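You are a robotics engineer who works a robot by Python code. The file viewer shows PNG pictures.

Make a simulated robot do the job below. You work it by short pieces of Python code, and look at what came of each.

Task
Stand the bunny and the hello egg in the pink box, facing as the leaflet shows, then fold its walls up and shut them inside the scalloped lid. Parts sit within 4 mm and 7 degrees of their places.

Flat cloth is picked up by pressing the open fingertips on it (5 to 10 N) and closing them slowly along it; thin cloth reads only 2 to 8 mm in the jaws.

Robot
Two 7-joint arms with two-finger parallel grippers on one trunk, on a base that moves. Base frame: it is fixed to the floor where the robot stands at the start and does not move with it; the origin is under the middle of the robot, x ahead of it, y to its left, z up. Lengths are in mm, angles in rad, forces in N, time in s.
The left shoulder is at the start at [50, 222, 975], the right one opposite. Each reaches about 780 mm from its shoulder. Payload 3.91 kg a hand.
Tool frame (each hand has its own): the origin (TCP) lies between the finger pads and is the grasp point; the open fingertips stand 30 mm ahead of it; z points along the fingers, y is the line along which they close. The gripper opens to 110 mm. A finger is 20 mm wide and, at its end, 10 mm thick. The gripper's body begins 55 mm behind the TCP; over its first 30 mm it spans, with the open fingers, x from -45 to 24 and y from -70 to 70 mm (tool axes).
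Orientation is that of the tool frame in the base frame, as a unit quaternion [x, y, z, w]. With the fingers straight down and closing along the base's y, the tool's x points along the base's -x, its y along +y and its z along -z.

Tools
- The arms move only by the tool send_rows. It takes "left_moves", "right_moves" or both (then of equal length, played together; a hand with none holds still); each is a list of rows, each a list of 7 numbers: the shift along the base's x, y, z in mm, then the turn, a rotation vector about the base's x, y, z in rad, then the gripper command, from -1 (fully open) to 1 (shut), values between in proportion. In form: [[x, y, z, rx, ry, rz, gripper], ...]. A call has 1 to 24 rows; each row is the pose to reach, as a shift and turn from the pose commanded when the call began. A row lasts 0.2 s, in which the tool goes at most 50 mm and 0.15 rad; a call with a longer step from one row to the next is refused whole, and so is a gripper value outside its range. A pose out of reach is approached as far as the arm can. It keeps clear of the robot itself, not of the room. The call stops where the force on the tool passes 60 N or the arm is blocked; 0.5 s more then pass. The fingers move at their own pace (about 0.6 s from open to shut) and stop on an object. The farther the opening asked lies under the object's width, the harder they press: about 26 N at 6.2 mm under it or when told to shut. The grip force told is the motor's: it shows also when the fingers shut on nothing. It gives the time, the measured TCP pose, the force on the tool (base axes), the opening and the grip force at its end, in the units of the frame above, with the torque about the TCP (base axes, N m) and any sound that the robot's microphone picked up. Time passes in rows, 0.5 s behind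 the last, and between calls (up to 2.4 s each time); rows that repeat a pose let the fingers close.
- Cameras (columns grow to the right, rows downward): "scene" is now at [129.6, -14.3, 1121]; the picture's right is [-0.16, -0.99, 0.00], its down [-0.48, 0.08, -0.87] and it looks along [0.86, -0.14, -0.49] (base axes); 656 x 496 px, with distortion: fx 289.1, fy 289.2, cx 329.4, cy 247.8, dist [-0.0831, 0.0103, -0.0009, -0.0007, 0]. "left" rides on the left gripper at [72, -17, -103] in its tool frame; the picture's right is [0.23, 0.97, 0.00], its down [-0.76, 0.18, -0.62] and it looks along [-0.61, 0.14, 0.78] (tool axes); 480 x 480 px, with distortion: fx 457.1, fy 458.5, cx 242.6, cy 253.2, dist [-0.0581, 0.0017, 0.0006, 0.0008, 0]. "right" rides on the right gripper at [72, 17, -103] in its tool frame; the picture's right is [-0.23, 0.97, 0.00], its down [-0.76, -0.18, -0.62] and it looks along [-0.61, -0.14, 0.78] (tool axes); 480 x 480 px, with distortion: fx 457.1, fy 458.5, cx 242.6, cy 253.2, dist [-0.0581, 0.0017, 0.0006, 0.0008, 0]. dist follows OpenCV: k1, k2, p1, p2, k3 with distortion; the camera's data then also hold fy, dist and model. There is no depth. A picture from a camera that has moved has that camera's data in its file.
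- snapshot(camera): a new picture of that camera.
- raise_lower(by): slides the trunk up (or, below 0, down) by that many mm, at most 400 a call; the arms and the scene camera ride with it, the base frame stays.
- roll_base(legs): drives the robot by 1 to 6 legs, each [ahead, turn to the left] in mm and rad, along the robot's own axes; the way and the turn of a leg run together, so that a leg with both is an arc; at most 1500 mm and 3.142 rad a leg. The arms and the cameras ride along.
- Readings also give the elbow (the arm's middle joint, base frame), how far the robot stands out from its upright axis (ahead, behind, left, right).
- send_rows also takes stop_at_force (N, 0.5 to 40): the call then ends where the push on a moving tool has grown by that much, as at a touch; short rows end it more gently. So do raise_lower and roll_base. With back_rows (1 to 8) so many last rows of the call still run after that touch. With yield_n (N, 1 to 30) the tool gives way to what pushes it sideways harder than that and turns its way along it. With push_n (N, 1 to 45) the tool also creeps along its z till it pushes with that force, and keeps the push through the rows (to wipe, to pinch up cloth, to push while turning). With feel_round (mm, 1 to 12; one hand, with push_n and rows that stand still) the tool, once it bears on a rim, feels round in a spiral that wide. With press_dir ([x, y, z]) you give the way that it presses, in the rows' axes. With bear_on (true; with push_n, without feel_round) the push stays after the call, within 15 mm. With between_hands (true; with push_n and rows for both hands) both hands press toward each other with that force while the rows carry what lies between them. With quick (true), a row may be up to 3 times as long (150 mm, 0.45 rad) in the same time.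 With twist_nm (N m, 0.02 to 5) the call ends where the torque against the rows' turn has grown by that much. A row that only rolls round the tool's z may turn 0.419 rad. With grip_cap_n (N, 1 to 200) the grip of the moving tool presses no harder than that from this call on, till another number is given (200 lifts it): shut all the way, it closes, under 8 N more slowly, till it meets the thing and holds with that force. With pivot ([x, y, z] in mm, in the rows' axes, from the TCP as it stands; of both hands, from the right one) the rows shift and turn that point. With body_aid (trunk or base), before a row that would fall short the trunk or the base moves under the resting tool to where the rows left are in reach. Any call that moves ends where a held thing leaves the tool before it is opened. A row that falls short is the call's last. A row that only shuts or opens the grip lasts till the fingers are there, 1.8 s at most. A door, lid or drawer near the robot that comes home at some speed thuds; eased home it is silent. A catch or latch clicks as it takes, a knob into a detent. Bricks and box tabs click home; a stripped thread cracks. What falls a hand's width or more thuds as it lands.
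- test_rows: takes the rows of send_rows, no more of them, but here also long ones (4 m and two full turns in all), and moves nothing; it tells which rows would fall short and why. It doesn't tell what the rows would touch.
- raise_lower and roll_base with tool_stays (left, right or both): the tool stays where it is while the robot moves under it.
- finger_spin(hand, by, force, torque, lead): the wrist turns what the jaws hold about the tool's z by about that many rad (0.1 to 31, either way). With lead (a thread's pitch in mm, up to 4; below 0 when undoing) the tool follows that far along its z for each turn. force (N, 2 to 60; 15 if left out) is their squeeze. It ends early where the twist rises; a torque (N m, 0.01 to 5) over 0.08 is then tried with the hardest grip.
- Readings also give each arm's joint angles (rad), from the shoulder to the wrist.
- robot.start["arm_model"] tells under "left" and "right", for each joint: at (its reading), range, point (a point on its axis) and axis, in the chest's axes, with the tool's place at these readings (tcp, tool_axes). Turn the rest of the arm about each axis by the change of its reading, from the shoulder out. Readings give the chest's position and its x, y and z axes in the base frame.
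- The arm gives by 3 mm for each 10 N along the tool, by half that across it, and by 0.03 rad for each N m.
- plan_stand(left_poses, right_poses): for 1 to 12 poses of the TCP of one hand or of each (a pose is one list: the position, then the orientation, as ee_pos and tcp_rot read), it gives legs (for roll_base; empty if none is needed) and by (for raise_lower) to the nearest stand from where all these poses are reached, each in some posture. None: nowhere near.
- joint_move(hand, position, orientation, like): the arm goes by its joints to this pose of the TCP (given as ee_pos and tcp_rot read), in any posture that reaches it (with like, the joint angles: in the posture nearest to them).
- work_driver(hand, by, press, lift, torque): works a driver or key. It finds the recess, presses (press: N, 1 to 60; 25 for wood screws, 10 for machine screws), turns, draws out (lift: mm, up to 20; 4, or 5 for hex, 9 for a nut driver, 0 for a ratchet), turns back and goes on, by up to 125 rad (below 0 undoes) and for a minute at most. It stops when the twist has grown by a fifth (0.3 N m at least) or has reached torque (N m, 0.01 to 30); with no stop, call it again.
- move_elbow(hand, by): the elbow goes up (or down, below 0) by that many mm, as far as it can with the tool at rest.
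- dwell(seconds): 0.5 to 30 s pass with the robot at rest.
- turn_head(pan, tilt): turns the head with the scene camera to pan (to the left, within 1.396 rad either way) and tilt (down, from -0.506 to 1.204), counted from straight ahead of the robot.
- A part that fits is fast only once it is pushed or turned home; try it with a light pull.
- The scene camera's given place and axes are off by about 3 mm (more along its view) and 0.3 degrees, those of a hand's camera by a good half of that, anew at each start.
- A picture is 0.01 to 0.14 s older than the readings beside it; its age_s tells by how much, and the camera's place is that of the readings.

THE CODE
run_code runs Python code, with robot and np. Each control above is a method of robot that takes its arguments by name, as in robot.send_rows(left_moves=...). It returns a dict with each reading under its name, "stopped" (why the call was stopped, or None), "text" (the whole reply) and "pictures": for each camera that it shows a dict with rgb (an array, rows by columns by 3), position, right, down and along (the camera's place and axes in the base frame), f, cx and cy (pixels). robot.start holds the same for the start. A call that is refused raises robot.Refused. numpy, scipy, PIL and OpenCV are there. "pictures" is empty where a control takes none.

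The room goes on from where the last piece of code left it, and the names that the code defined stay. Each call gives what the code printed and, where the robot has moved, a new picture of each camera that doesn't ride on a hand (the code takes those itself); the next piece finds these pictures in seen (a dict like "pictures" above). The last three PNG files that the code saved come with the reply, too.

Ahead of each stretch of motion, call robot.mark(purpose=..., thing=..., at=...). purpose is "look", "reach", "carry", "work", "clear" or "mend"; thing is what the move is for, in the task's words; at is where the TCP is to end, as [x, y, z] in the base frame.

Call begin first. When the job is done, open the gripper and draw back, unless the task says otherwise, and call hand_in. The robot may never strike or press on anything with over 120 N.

Request:
begin()

```text
The code runs in /workdir/runs/start0.
t: 0.0
left_ee_pos: [388.3, 108.6, 1075.4]
left_tcp_rot: [0.0, 1.0, 0.0, 0.001]
left_wrist_force: [-0.3, 0.3, -0.2]
left_torque: [-0.02, -0.04, 0.01]
left_gripper_width: 109.7
left_finger_force: 0.1
left_joint angles: [2.176, 0.469, -1.417, 1.477, -1.026, 2.011, -1.967]
left_elbow: [273.5, 337.9, 1131.5]
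right_ee_pos: [274.9, -201.3, 1112.3]
right_tcp_rot: [0.0, 1.0, 0.0, 0.0]
right_wrist_force: [-0.3, -0.4, 0.3]
right_torque: [-0.01, 0.02, -0.01]
right_gripper_width: 110.4
right_finger_force: 0.0
right_joint angles: [2.658, 0.819, -1.723, 1.787, -0.665, 2.011, -2.018]
right_elbow: [153.8, -425.7, 1168.1]
trunk travel left (down, up): [-217.0, 266.0]
robot x, y, heading: [-0.2, 2.1, -0.002]
stands out: [433.0, 293.0, 405.0, 492.0]
chest position: [-0.3, -0.0, 974.7]
chest axes: [[1.0, 0.0, 0.0], [0.0, 1.0, 0.0], [0.0, 0.0, 1.0]]
head pan, tilt: [-0.159, 0.51]
at 0 s; pictures: scene
```

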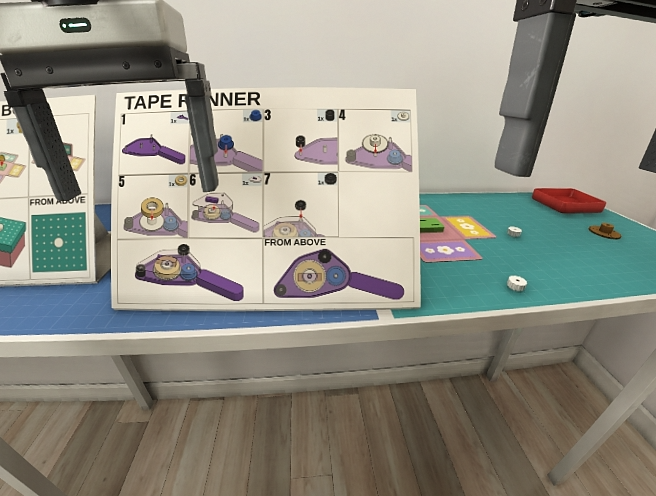

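```python
from PIL import Image
import cv2
print({k:v for k,v in robot.start.items() if k not in('pictures','text')})
def save(p,name,s=1,crop=None):
    im=Image.fromarray(np.asarray(p['rgb']).astype(np.uint8))
    if crop: im=im.crop(crop)
    if s!=1: im=im.resize((int(im.width*s),int(im.height*s)),Image.LANCZOS)
    im.save(name)
r=robot.snapshot(camera='left'); print(r.keys()); print(r['text'])
save(r['pictures']['left'],'l.png')
r=robot.snapshot(camera='right');save(r['pictures']['right'],'r.png')
print({k:v for k,v in r['pictures']['right'].items() if k!='rgb'})
save(robot.start['pictures']['scene'],'s.png',2)
```

```text
{'stopped': None, 't': 0.0, 'left_ee_pos': [388.3, 108.6, 1075.4], 'left_tcp_rot': [0.0, 1.0, 0.0, 0.001], 'left_wrist_force': [-0.3, 0.3, -0.2], 'left_torque': [-0.02, -0.04, 0.01], 'left_gripper_width': 109.7, 'left_finger_force': 0.1, 'left_joint angles': [2.176, 0.469, -1.417, 1.477, -1.026, 2.011, -1.967], 'left_elbow': [273.5, 337.9, 1131.5], 'right_ee_pos': [274.9, -201.3, 1112.3], 'right_tcp_rot': [0.0, 1.0, 0.0, 0.0], 'right_wrist_force': [-0.3, -0.4, 0.3], 'right_torque': [-0.01, 0.02, -0.01], 'right_gripper_width': 110.4, 'right_finger_force': 0.0, 'right_joint angles': [2.658, 0.819, -1.723, 1.787, -0.665, 2.011, -2.018], 'right_elbow': [153.8, -425.7, 1168.1], 'trunk travel left (down, up)': [-217.0, 266.0], 'robot x, y, heading': [-0.2, 2.1, -0.002], 'stands out': [433.0, 293.0, 405.0, 492.0], 'chest position': [-0.3, -0.0, 974.7], 'chest axes': [[1.0, 0.0, 0.0], [0.0, 1.0, 0.0], [0.0, 0.0, 1.0]], 'head pan, tilt': [-0.159, 0.51], 'arm_model': {'left': {'at': [2.1759, 0.46862, -1.41738, 1.4762, -1.02625, 2.00992, -1.96629], 'range': [[-1.15192, 2.96706], [-0.40143, 2.56563], [-2.56563, 2.56563], [0.03491, 2.51327], [-2.86234, 2.86234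], [-2.00713, 2.00713], [-3.00197, 3.00197]], 'point': [[50.0, 157.8, 0.0], [50.0, 222.2, 0.0], [115.5, 262.6, 45.3], [274.0, 339.0, 158.6], [320.1, 272.7, 207.3], [388.3, 109.2, 290.7], [388.4, 109.2, 235.7]], 'axis': [[0.0, -1.0, 0.0], [-0.5689, 0.0, 0.8224], [-0.7337, -0.4517, -0.5076], [0.619, -0.1363, -0.7735], [-0.3482, 0.8351, -0.4259], [0.9228, 0.3852, 0.0008], [-0.0011, 0.0004, 1.0]], 'slides': [False, False, False, False, False, False, False], 'tcp': [388.5, 109.1, 100.7], 'tool_axes': [[-1.0, 0.0, -0.0011], [0.0, 1.0, -0.0004], [0.0011, -0.0004, -1.0]]}, 'right': {'at': [2.65744, 0.81926, -1.72264, 1.78774, -0.66427, 2.00992, -2.01743], 'range': [[-1.15192, 2.96706], [-0.40143, 2.56563], [-2.56563, 2.56563], [0.03491, 2.51327], [-2.86234, 2.86234], [-2.00713, 2.00713], [-3.00197, 3.00197]], 'point': [[50.0, -157.8, 0.0], [50.0, -222.2, 0.0], [78.4, -287.5, 53.9], [154.0, -426.2, 191.2], [198.2, -362.3, 244.7], [274.7, -202.4, 328.0], [274.7, -202.4, 273.0]], 'axis': [[0.0, -1.0, 0.0], [0.885, 0.0, -0.4655], [0.3178, -0.7307, 0.6043], [-0.8234, 0.1032, 0.5579], [0.3906, 0.8164, 0.4254], [-0.9021, 0.4315, 0.0001], [0.0, 0.0003, -1.0]], 'slides': [False, False, False, False, False, False, False], 'tcp': [274.7, -202.4, 138.0], 'tool_axes': [[-1.0, -0.0004, 0.0], [-0.0004, 1.0, 0.0003], [0.0, 0.0003, -1.0]]}}}
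dict_keys(['stopped', 'text', 'taken', 'pictures'])
taken
{'position': array([ 202.3, -186.5, 1215.8]), 'right': array([ 2.274e-01,  9.738e-01, -1.000e-04]), 'down': array([ 0.7614, -0.1777,  0.6234]), 'along': array([ 0.607 , -0.1419, -0.782 ]), 'f': 457.1, 'cx': 242.6, 'cy': 253.2, 'fy': 458.5, 'dist': array([-0.0581,  0.0017,  0.0006,  0.0008,  0.    ]), 'model': 'radial', 'age_s': 0.123}
at 0 s; pictures: l.png, r.png, s.png
```

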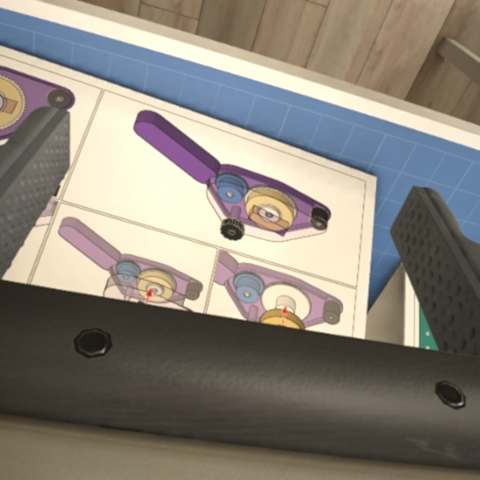

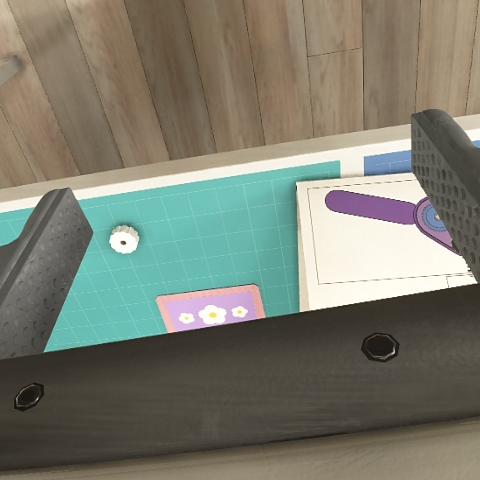

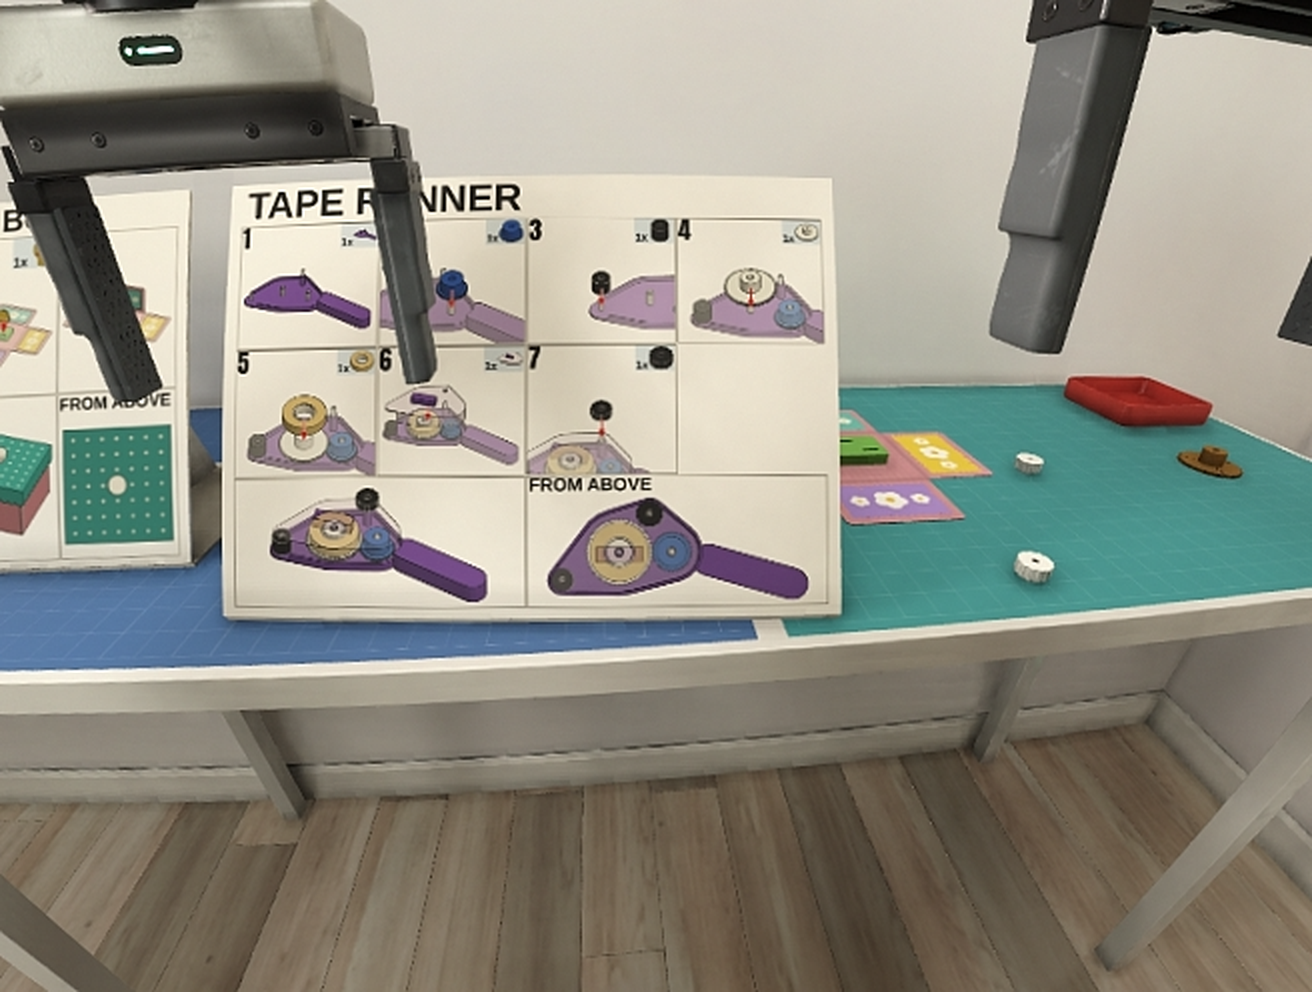

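```python
robot.mark(purpose='look',thing='leaflet and parts on the table',at=[388,109,1075])
r=robot.turn_head(pan=0.65,tilt=0.45); print(r['text'])
p=robot.snapshot(camera='scene')['pictures']['scene']; P1=p
save(p,'s.png',2)
```

```text
t: 1.5
left_ee_pos: [388.3, 108.6, 1075.4]
left_tcp_rot: [0.0, 1.0, 0.0, 0.001]
left_wrist_force: [-0.5, 0.5, 0.4]
left_torque: [0.0, 0.01, -0.03]
left_gripper_width: 109.7
left_finger_force: 0.2
left_joint angles: [2.176, 0.469, -1.417, 1.477, -1.026, 2.011, -1.967]
left_elbow: [273.5, 337.9, 1131.5]
right_ee_pos: [274.9, -201.3, 1112.3]
right_tcp_rot: [0.0, 1.0, 0.0, 0.0]
right_wrist_force: [0.2, -0.3, 0.2]
right_torque: [0.0, 0.02, -0.01]
right_gripper_width: 110.4
right_finger_force: 0.1
right_joint angles: [2.658, 0.819, -1.723, 1.787, -0.665, 2.011, -2.018]
right_elbow: [153.8, -425.7, 1168.1]
trunk travel left (down, up): [-217.0, 266.0]
robot x, y, heading: [-0.2, 2.1, -0.002]
stands out: [433.0, 293.0, 405.0, 492.0]
chest position: [-0.3, -0.0, 974.7]
chest axes: [[1.0, 0.0, 0.0], [0.0, 1.0, 0.0], [0.0, 0.0, 1.0]]
head pan, tilt: [0.649, 0.45]
at 2 s; pictures: scene, s.png
```

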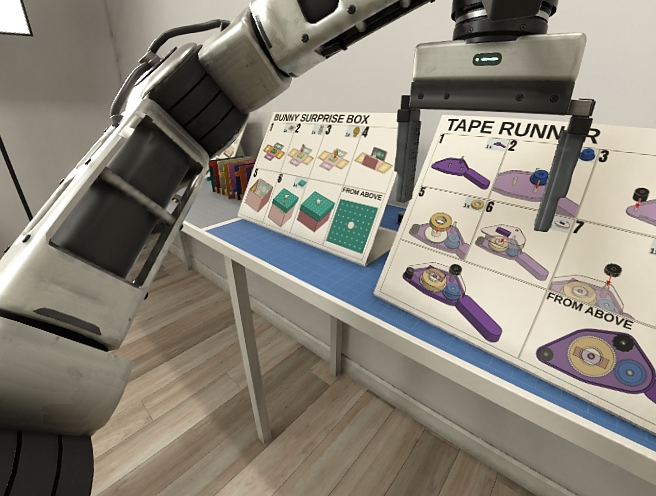

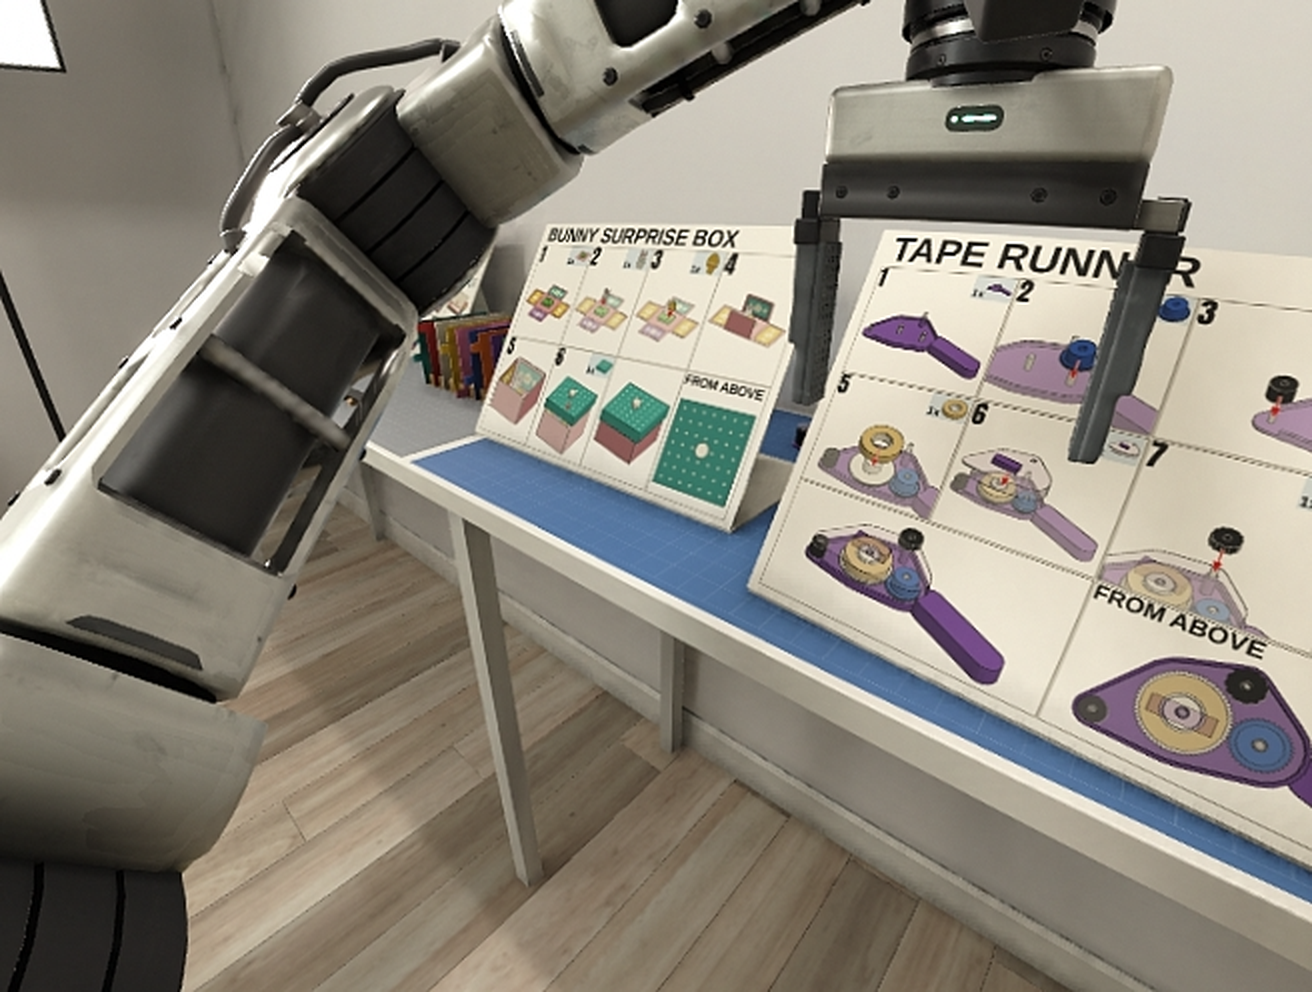

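```python
from scipy.spatial.transform import Rotation as Rot
def K(p): return np.array([[p['f'],0,p['cx']],[0,p.get('fy',p['f']),p['cy']],[0,0,1.]])
def RC(p): return np.array([p['right'],p['down'],p['along']],float)
def ray(p,u,v):
    x=cv2.undistortPointsIter(np.array([[[u,v]]],float),K(p),np.array(p['dist'],float),None,None,(3,100,1e-9))[0,0]
    d=RC(p).T@np.array([x[0],x[1],1]); return np.array(p['position'],float),d/np.linalg.norm(d)
def onz(p,u,v,z):
    o,d=ray(p,u,v); return o+d*(z-o[2])/d[2]
def proj(p,X):
    X=np.atleast_2d(np.array(X,float)); c=(X-p['position'])@RC(p).T
    return cv2.projectPoints(c,np.zeros(3),np.zeros(3),K(p),np.array(p['dist'],float))[0].reshape(-1,2)
def tri(obs):
    A=np.zeros((3,3));b=np.zeros(3);rs=[]
    for p,u,v in obs:
        o,d=ray(p,u,v);M=np.eye(3)-np.outer(d,d);A+=M;b+=M@o;rs.append((o,M))
    X=np.linalg.solve(A,b); return X.round(1),[round(float(np.linalg.norm(M@(X-o))),1) for o,M in rs]
np.set_printoptions(suppress=True,precision=3)
P0=robot.start['pictures']['scene']
R0=robot.snapshot(camera='right')['pictures']['right']
L0=robot.snapshot(camera='left')['pictures']['left']
print(tri([(P0,517,280),(R0,123.5,242)]))
print(tri([(P0,481,259.5),(R0,156,296)]))
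print(tri([(P0,421,307),(R0,297,181)]))
print(tri([(P0,111.5,309),(L0,376,176),(P1,374.5,294)]))
print({k:v for k,v in P1.items() if k!='rgb'})
save(P1,'a.png',6,(230,100,410,280))
```

```text
(array([ 434.1, -359.3,  865.2]), [0.7, 0.7])
(array([ 525.4, -361.6,  847.3]), [0.3, 0.3])
(array([ 409.8, -186.1,  858.6]), [1.0, 1.0])
(array([462.3, 233.3, 861.5]), [3.4, 1.5, 4.6])
{'position': array([ 113.2,   55.5, 1126.4]), 'right': array([ 0.604, -0.797,  0.   ]), 'down': array([-0.346, -0.263, -0.9  ]), 'along': array([ 0.717,  0.544, -0.435]), 'f': 289.1, 'cx': 329.4, 'cy': 247.8, 'fy': 289.2, 'dist': array([-0.083,  0.01 , -0.001, -0.001,  0.   ]), 'model': 'radial', 'age_s': 0.109}
at 2 s; pictures: a.png
```

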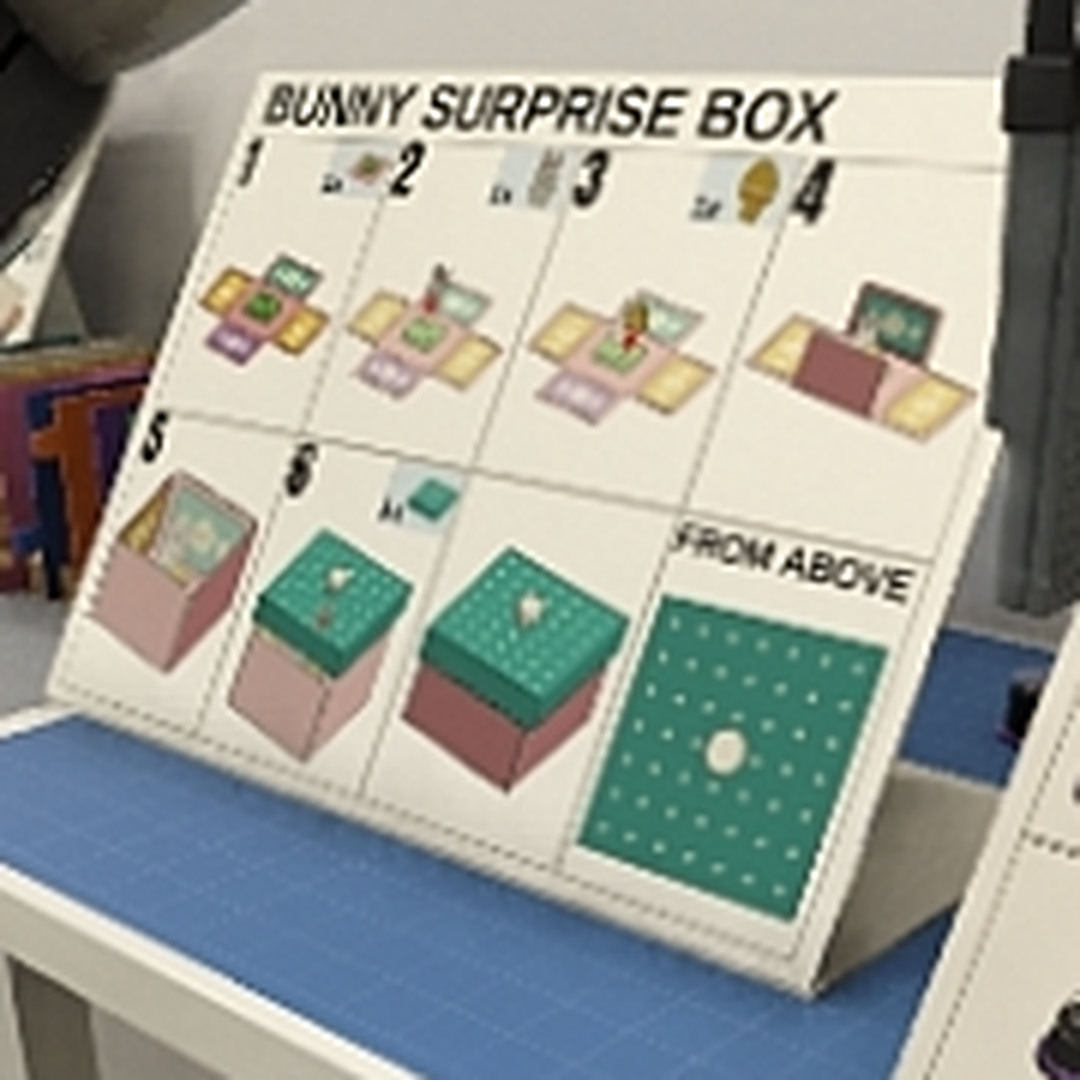

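```python
robot.mark(purpose='look',thing='bunny, hello egg and lid behind the leaflets',at=[388,109,1335])
r=robot.raise_lower(by=260)
p=robot.snapshot(camera='scene')['pictures']['scene']; P2=p
save(p,'s1.png',2)
r=robot.turn_head(pan=-0.45,tilt=0.65); print(r['text'])
p=robot.snapshot(camera='scene')['pictures']['scene']; P3=p
save(p,'s2.png',2)
```

```text
t: 7.0
left_ee_pos: [387.9, 108.4, 1335.3]
left_tcp_rot: [0.0, 1.0, 0.0, 0.001]
left_wrist_force: [-0.4, 0.1, 0.3]
left_torque: [0.05, -0.05, -0.02]
left_gripper_width: 109.7
left_finger_force: 0.0
left_joint angles: [2.176, 0.468, -1.415, 1.475, -1.026, 2.012, -1.965]
left_elbow: [272.3, 339.5, 1390.3]
right_ee_pos: [276.0, -203.0, 1372.3]
right_tcp_rot: [0.0, 1.0, 0.0, 0.0]
right_wrist_force: [-0.4, -0.4, 0.5]
right_torque: [-0.04, 0.01, -0.01]
right_gripper_width: 110.4
right_finger_force: 0.0
right_joint angles: [2.656, 0.819, -1.721, 1.787, -0.665, 2.011, -2.018]
right_elbow: [151.5, -423.6, 1427.5]
trunk travel left (down, up): [-477.0, 6.0]
robot x, y, heading: [-0.2, 2.1, -0.002]
stands out: [433.0, 293.0, 405.0, 491.0]
chest position: [-1.2, 0.7, 1234.1]
chest axes: [[1.0, 0.0, 0.0], [0.0, 1.0, 0.0], [0.0, 0.0, 1.0]]
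head pan, tilt: [-0.449, 0.651]
at 7 s; pictures: scene, s1.png, s2.png
```

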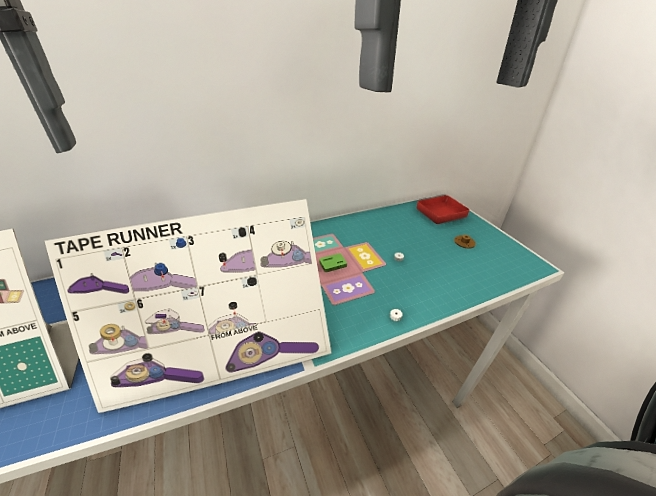

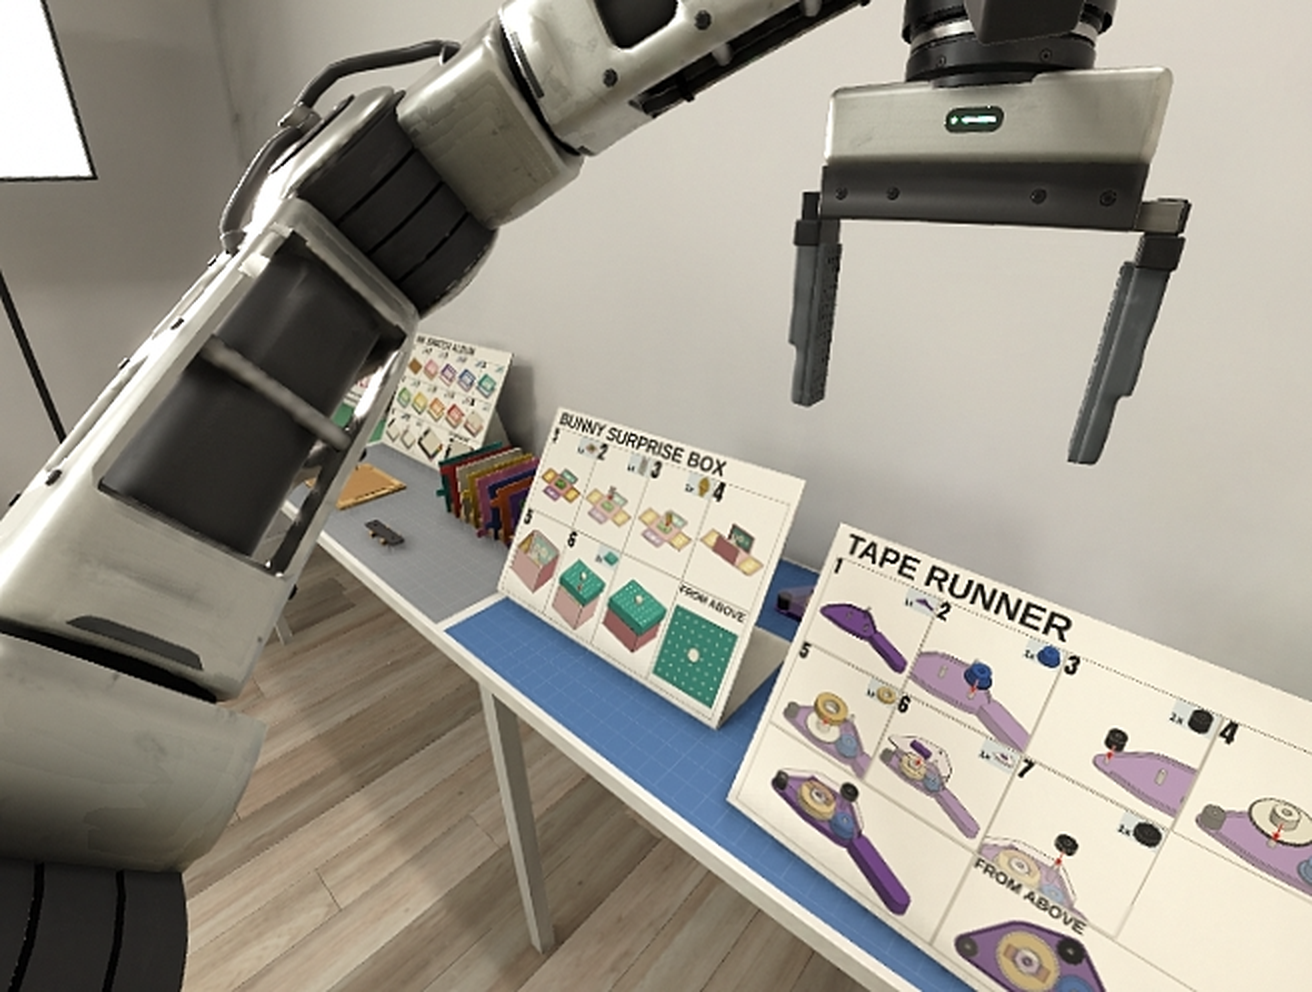

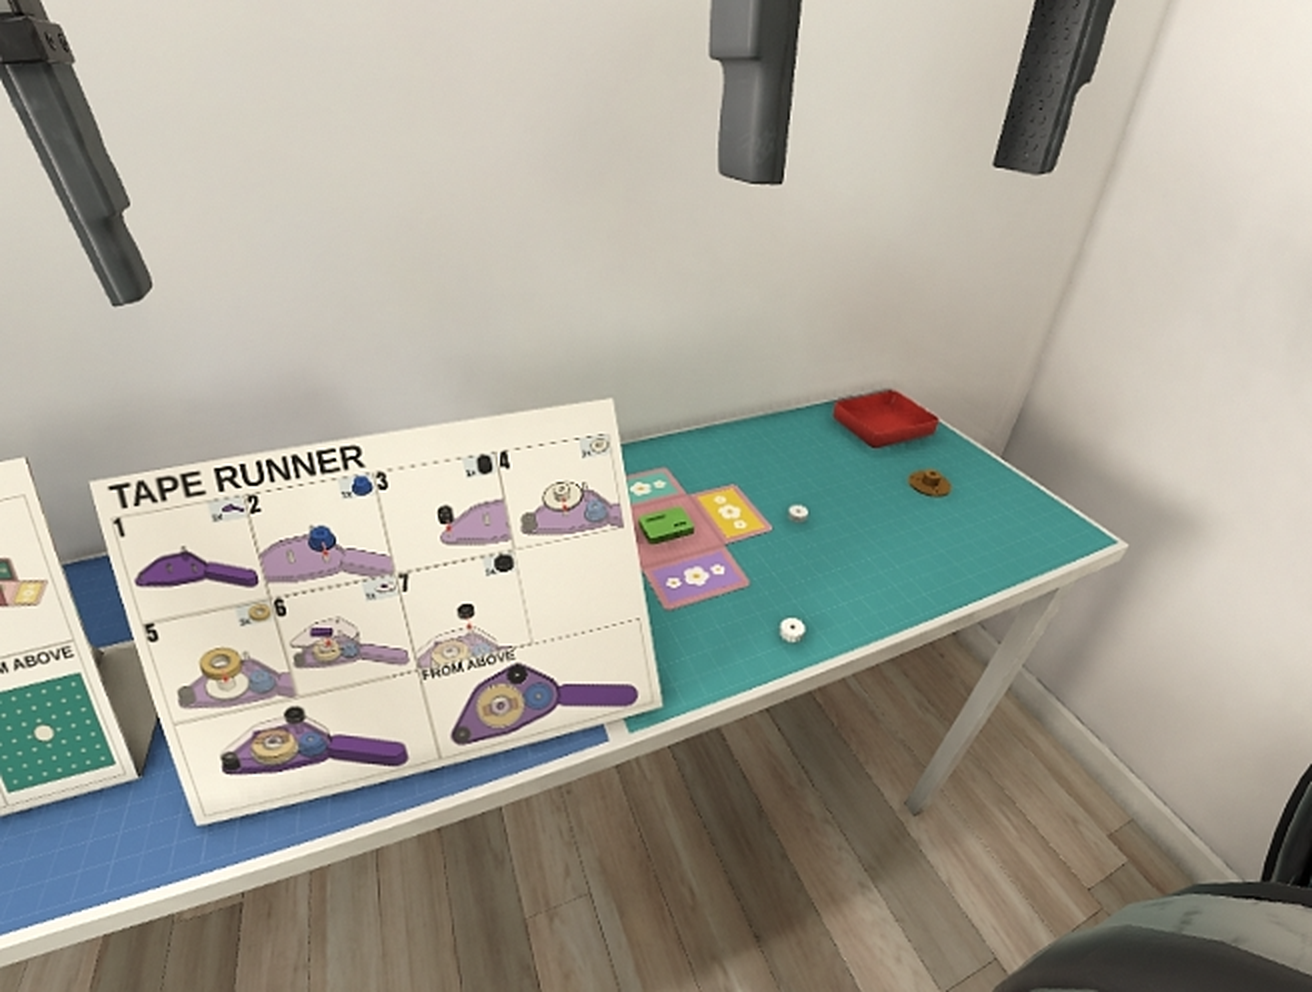

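```python
def snap(c): return robot.snapshot(camera=c)['pictures'][c]
R1=snap('right');L1=snap('left');save(R1,'r.png',2);save(L1,'l.png',2)
print('box near right corner',tri([(P0,481,259.5),(R0,156,296),(P3,374.5,293)]))
print('TR leaflet top right',tri([(P0,416,89),(P3,306,199.5)]))
print('TR leaflet top left',tri([(P0,116.5,93),(P3,45,240.5),(P2,420.5,261.5),(P1,442,115)]))
print('TR leaflet bot right',tri([(P0,421,307),(P3,331,353)]))
print('B leaflet top left',tri([(P1,273.5,112),(P2,279.5,204)]))
print('B leaflet top right',tri([(P0,95,95),(P2,402.5,240),(P3,13,229)]))
print('B leaflet bot left',tri([(P1,237.5,215),(P2,249,295)]))
print('B leaflet bot right',tri([(P1,363,264),(P2,358,361),(P0,96,281)]))
for uv in [(563,272),(0,470),(309,371),(450,194),(313,220),(32,280)]: print(uv,onz(P3,*uv,848))
for uv in [(458,406),(490,315),(600,440)]: print(uv,onz(P3,*uv,0))
```

```text
box near right corner (array([ 519.8, -356.9,  850.5]), [0.4, 3.2, 3.5])
TR leaflet top right (array([ 552.7, -202.4, 1123.9]), [1.5, 1.5])
TR leaflet top left (array([ 606.4,  210.1, 1124.7]), [1.5, 4.3, 2.9, 2.8])
TR leaflet bot right (array([ 405. , -181.7,  863.4]), [2.0, 2.0])
B leaflet top left (array([ 698.8,  690.3, 1123.6]), [0.6, 0.6])
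B leaflet top right (array([ 675.8,  278.8, 1126. ]), [0.5, 2.4, 2.8])
B leaflet bot left (array([547.2, 695.5, 870.3]), [0.3, 0.3])
B leaflet bot right (array([534.8, 294.1, 862.4]), [2.2, 1.6, 1.7])
(563, 272) [ 345.009 -878.504  848.   ]
(0, 470) [433.552 390.965 848.   ]
(309, 371) [ 397.951 -129.119  848.   ]
(450, 194) [ 843.993 -926.403  848.   ]
(313, 220) [ 898.142 -351.885  848.   ]
(32, 280) [959.518 481.178 848.   ]
(458, 406) [ 378.578 -829.48     0.   ]
(490, 315) [  695.286 -1409.843     0.   ]
(600, 440) [  -54.965 -1287.993     0.   ]
at 7 s; pictures: r.png, l.png
```

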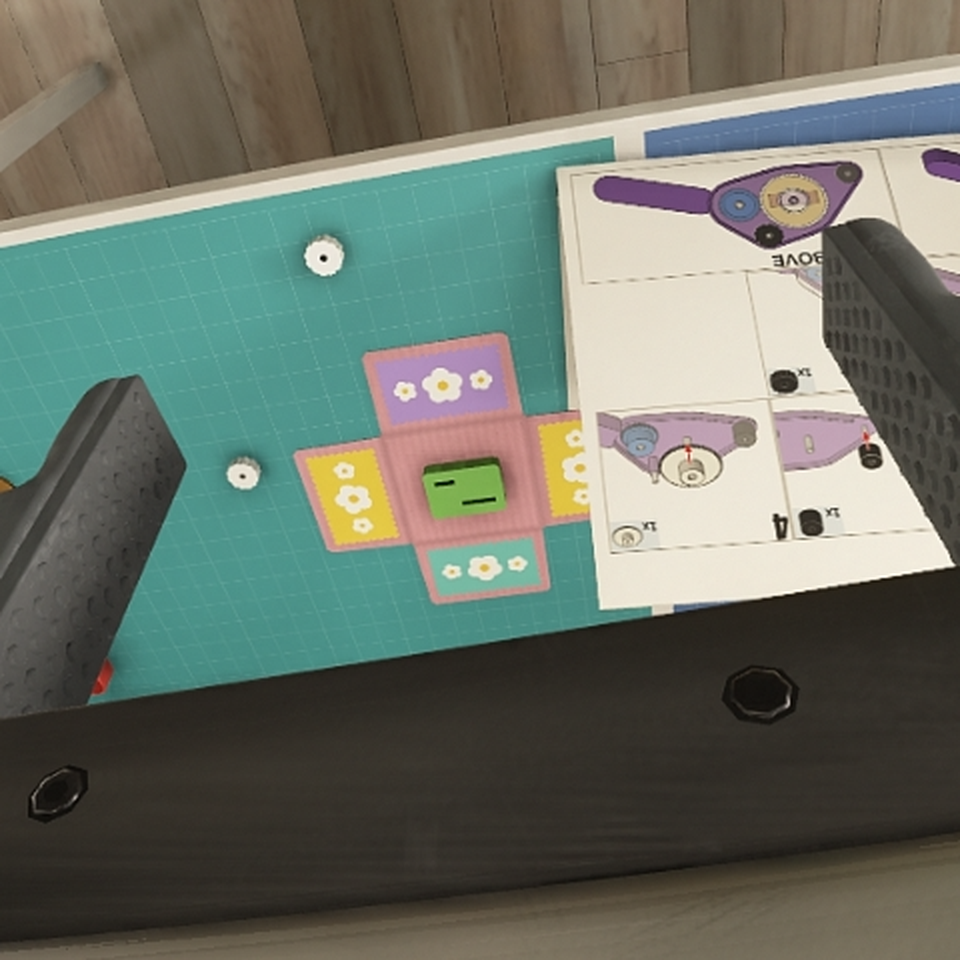

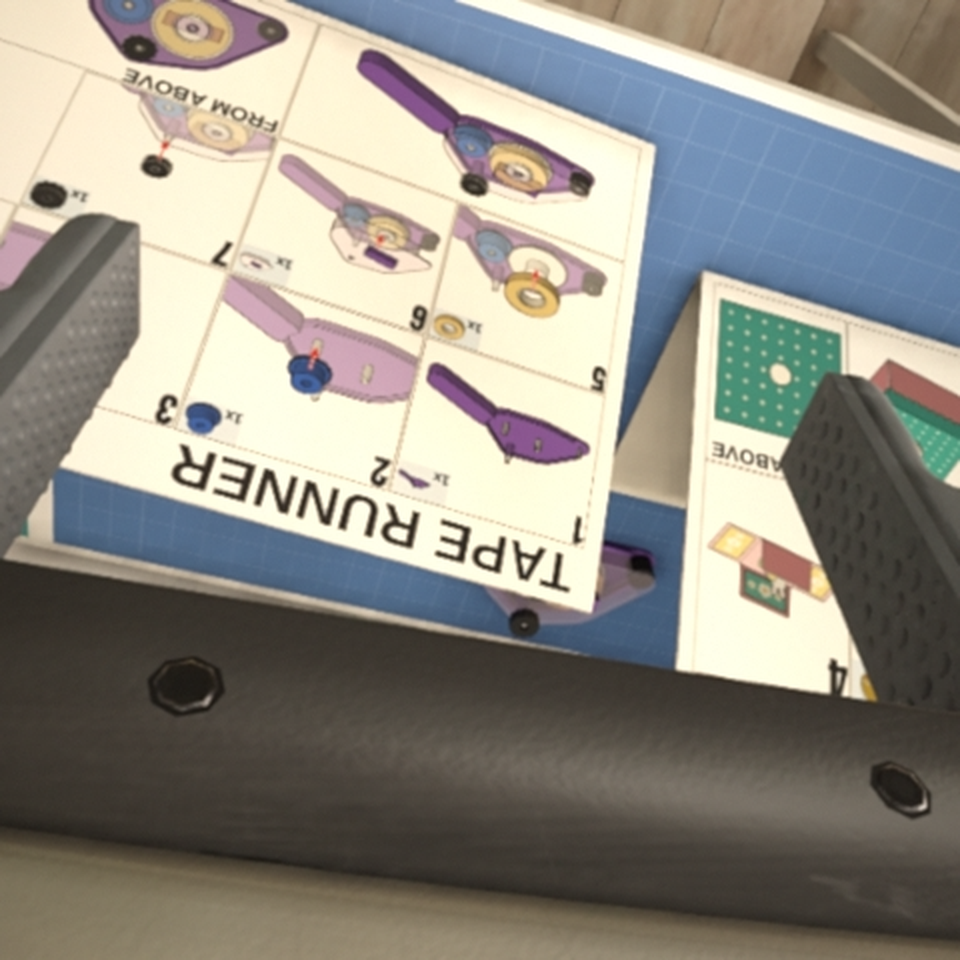

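```python
robot.mark(purpose='look',thing='bunny, hello egg and lid',at=[388,108,1335])
r=robot.turn_head(pan=1.2,tilt=0.5)
P4=snap('scene'); save(P4,'s1.png',2)
```

```text
at 9 s; pictures: scene, s1.png
```

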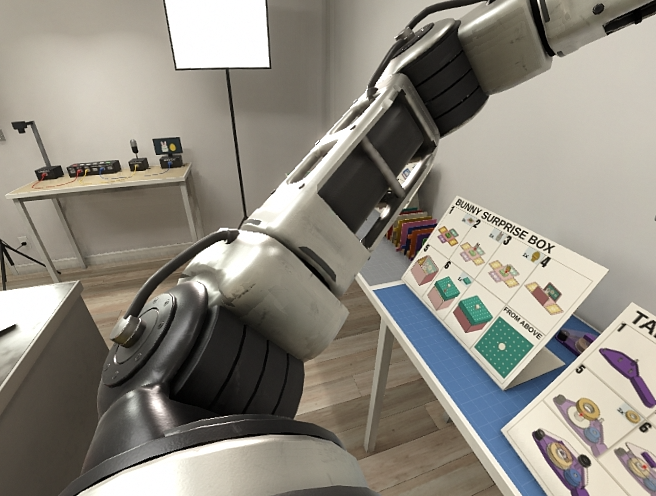

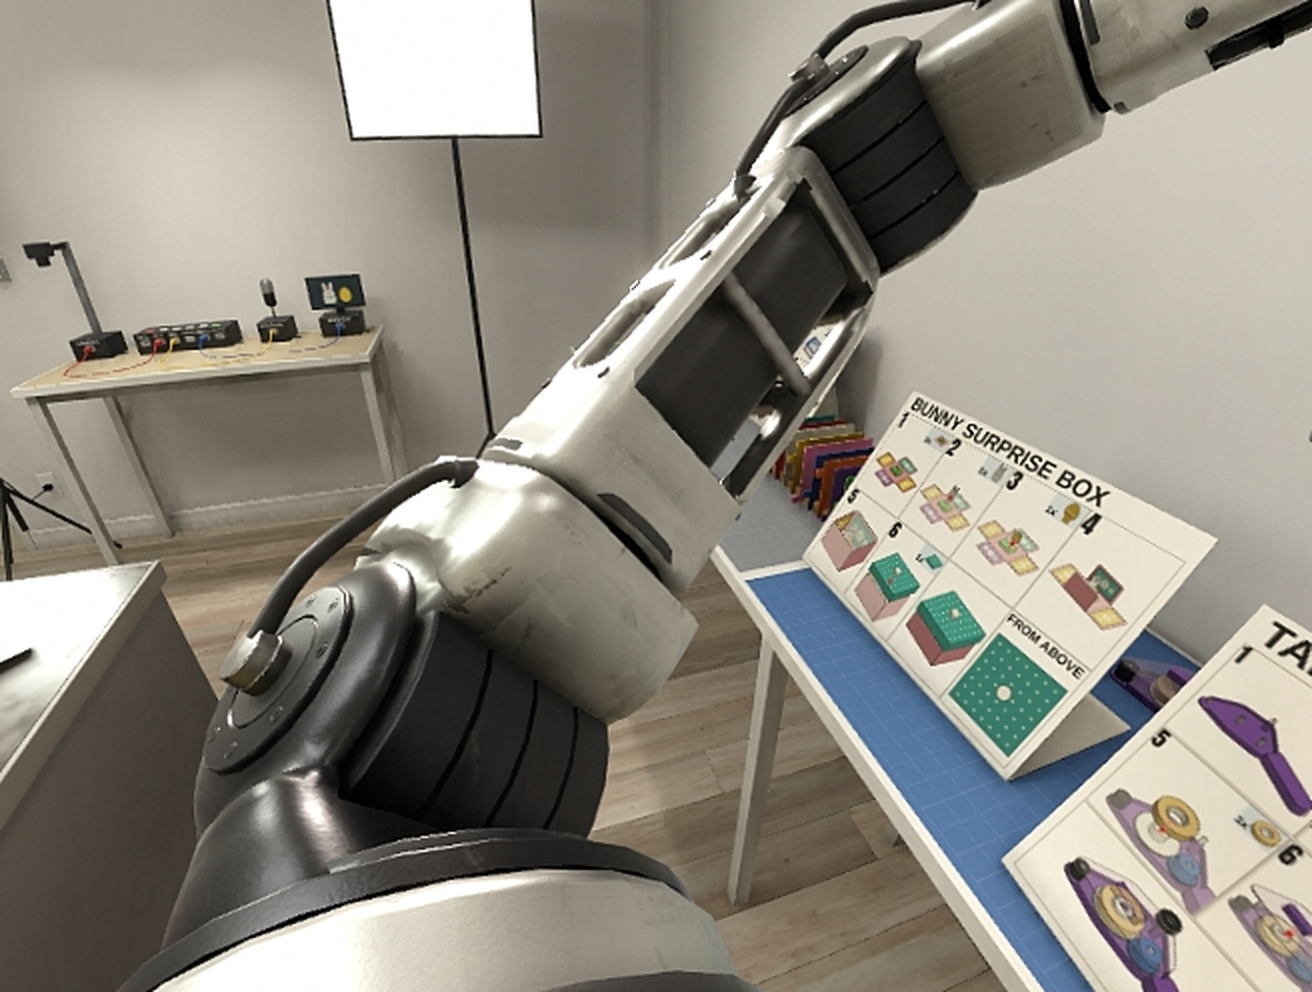

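```python
from scipy.spatial.transform import Slerp
S=dict(r)
def upd(r,show=True,hands=('left','right')):
    for k,v in r.items():
        if k not in('text','pictures'): S[k]=v
    if show:
        known=('t:','left_','right_','trunk travel','robot x','stands out','chest','head pan')
        print('t',r.get('t'),'stopped:',r.get('stopped'),[l for l in r['text'].split('\n') if not l.startswith(known)])
        for h in hands:
            if h+'_ee_pos' in r: print(' ',h,r[h+'_ee_pos'],r[h+'_tcp_rot'],'F',r[h+'_wrist_force'],'T',r[h+'_torque'],'w',r[h+'_gripper_width'],'g',r[h+'_finger_force'])
    return r
def pose(h): return np.array(S[h+'_ee_pos'],float),Rot.from_quat(S[h+'_tcp_rot'])
G={'left':-1.,'right':-1.}
def gw(w): return float(np.clip(1-2*w/110.,-1,1))
CAM={'left':(np.array([72,-17,-103.]),None),'right':(np.array([72,17,-103.]),None)}
for h,p,st in(('left',L0,robot.start),('right',R0,robot.start)):
    Rt=Rot.from_quat(st[h+'_tcp_rot']); CAM[h]=(Rt.inv().apply(p['position']-np.array(st[h+'_ee_pos'])),RC(p)@Rt.as_matrix())
print(CAM)
def vcam(h,pos,R):
    M=CAM[h][1]@R.as_matrix().T
    return dict(position=np.array(pos)+R.apply(CAM[h][0]),right=M[0],down=M[1],along=M[2],f=457.1,fy=458.5,cx=242.6,cy=253.2,dist=R0['dist'])
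def path(h,wps,n=None,v=40,w=0.12,start=None,ease=True):
    # wps: list of (pos,R or None,grip or None); returns rows along the polyline
    p0,Ra=start if start else pose(h)
    Ps=[p0];Rs=[Ra];gs=[G[h]]
    for wp in wps:
        Ps.append(np.array(wp[0],float));Rs.append(wp[1] if len(wp)>1 and wp[1] is not None else Rs[-1]);gs.append(wp[2] if len(wp)>2 and wp[2] is not None else gs[-1])
    L=[max(np.linalg.norm(Ps[i+1]-Ps[i])/v,(Rs[i+1]*Rs[i].inv()).magnitude()/w,0.05) for i in range(len(wps))]
    T=np.r_[0,np.cumsum(L)]
    if n is None: n=int(np.ceil(T[-1]))+(1 if ease else 0)
    wt=np.ones(n)
    if ease and n>2: wt[0]=wt[-1]=0.5
    ts=np.minimum(np.cumsum(wt)/wt.sum()*T[-1],T[-1])
    sl=Slerp(T,Rot.concatenate(Rs));rows=[]
    for t in ts:
        p=np.array([np.interp(t,T,[q[k] for q in Ps]) for k in range(3)])
        rows.append([*map(float,p-p0),*map(float,(sl(t)*Ra.inv()).as_rotvec()),float(np.interp(t,T,gs))])
    return rows
def go(h,wps,n=None,v=40,w=0.12,show=True,**kw):
    rows=path(h,wps,n,v,w)
    r=robot.send_rows(**{h+'_moves':rows},**kw);G[h]=rows[-1][6]
    return upd(r,show,(h,))
def tst(h,wps,**kw):
    print(robot.test_rows(**{h+'_moves':path(h,wps,**kw)})['text'])
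DOWN=Rot.from_quat([0,1,0,0])
def ori(yaw=0,pitch=0,roll=0):
    # deg; pitch>0: fingers lean to point forward (along the yawed x)
    return Rot.from_euler('z',yaw,degrees=True)*Rot.from_euler('x',roll,degrees=True)*Rot.from_euler('y',-pitch,degrees=True)*DOWN
def lookpose(h,R,X,uv,d):
    c=vcam(h,np.zeros(3),R);o,dr=ray(c,*uv);return np.array(X)-dr*d-o,dr
Rl=ori(0,35)
tp,dr=lookpose('left',Rl,[645,490,1045],(250,150),205);print(tp,dr)
nrm=np.array([-0.88,0.05,0.47])
for y in(-65,65):
  for x in(-10,10): print((tp+Rl.apply([x,y,30])-[645,490,1045])@nrm)
for y in(-70,70): print((tp+Rl.apply([-45,y,-55])-[645,490,1045])@nrm)
tst('left',[(tp,Rl)])
```

```text
{'left': (array([  71.393,  -16.1  , -103.343]), array([[ 0.228,  0.974, -0.001],
       [-0.763,  0.178, -0.622],
       [-0.605,  0.142,  0.783]])), 'right': (array([  72.6,   14.8, -103.5]), array([[-0.227,  0.974,  0.   ],
       [-0.761, -0.178, -0.623],
       [-0.607, -0.142,  0.782]]))}
[ 586.5    482.553 1103.296] [ 0.86   0.115 -0.498]
44.05143998671256
53.07689746449891
50.551439986712566
59.57689746449891
103.63553100898964
110.63553100898964
left hand would fall short: row 14 (row 14: joint 7 at its end (1 is at the shoulder); short by 10.0 mm and 0.017 rad; another posture of the arm reaches the last pose; with body_aid the robot looks for a place from which the rows are in reach)
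at 9 s; pictures: scene
```

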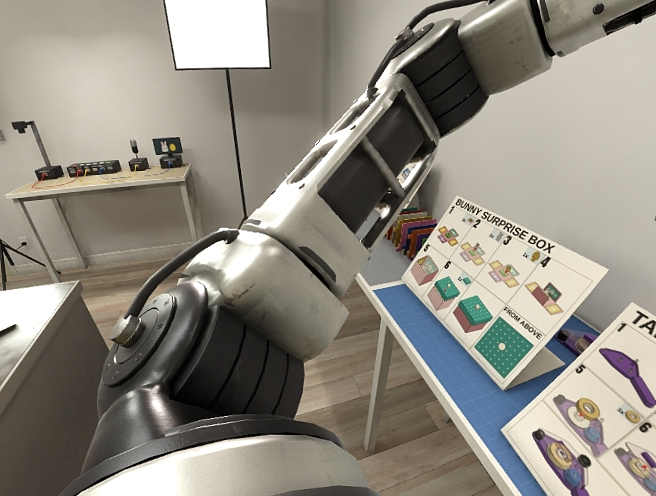

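```python
Rl=ori(10,35)
tp,dr=lookpose('left',Rl,[645,490,1045],(240,150),210);print(tp,dr)
for y in(-65,65):
  for x in(-10,10): print((tp+Rl.apply([x,y,30])-[645,490,1045])@nrm)
tst('left',[(tp,Rl)])
```

```text
[ 582.941  475.355 1105.211] [ 0.834  0.243 -0.495]
38.39996957361822
47.064155012559574
64.66657149329433
73.33075693223579
every row is in reach
at 9 s; pictures: scene
```

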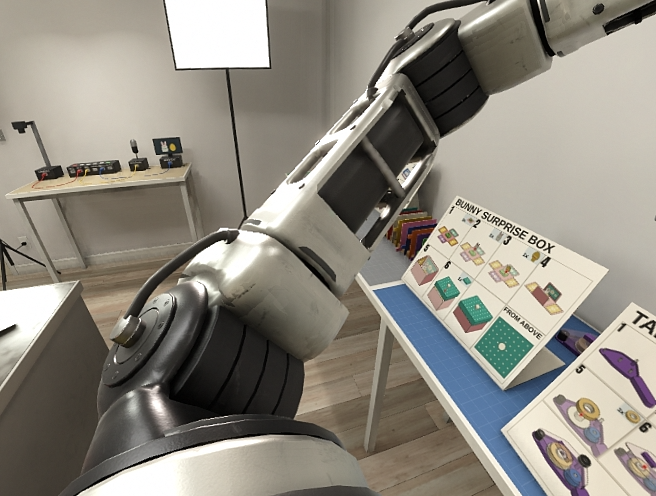

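```python
robot.mark(purpose='look',thing='leaflet (facing of bunny and egg)',at=list(map(float,tp)))
go('left',[([490,290,1260],ori(5,17))])
L2=snap('left');save(L2,'l0.png',1.5)
go('left',[(tp,Rl)])
Ls=[snap('left') for i in range(6)];L3=dict(Ls[0]);L3['rgb']=np.mean([x['rgb'] for x in Ls],0)
Image.fromarray(L3['rgb'].astype(np.uint8)).rotate(180).resize((1440,1440),Image.LANCZOS).save('l.png')
```

```text
t 11.0 stopped: None ["left joints allow a turn about the tool's z of: [0.524, -5.411]"]
  left [488.1, 294.3, 1261.3] [-0.041, 0.988, 0.005, 0.147] F [0.3, 0.8, 0.0] T [0.03, -0.01, -0.04] w 109.7 g 0.1
t 12.9 stopped: None ["left joints allow a turn about the tool's z of: [0.175, -5.585]"]
  left [584.1, 471.5, 1104.6] [-0.085, 0.95, 0.028, 0.299] F [0.3, -0.5, -0.5] T [0.02, 0.01, -0.01] w 109.7 g 0.0
at 13 s; pictures: scene, l0.png, l.png
```

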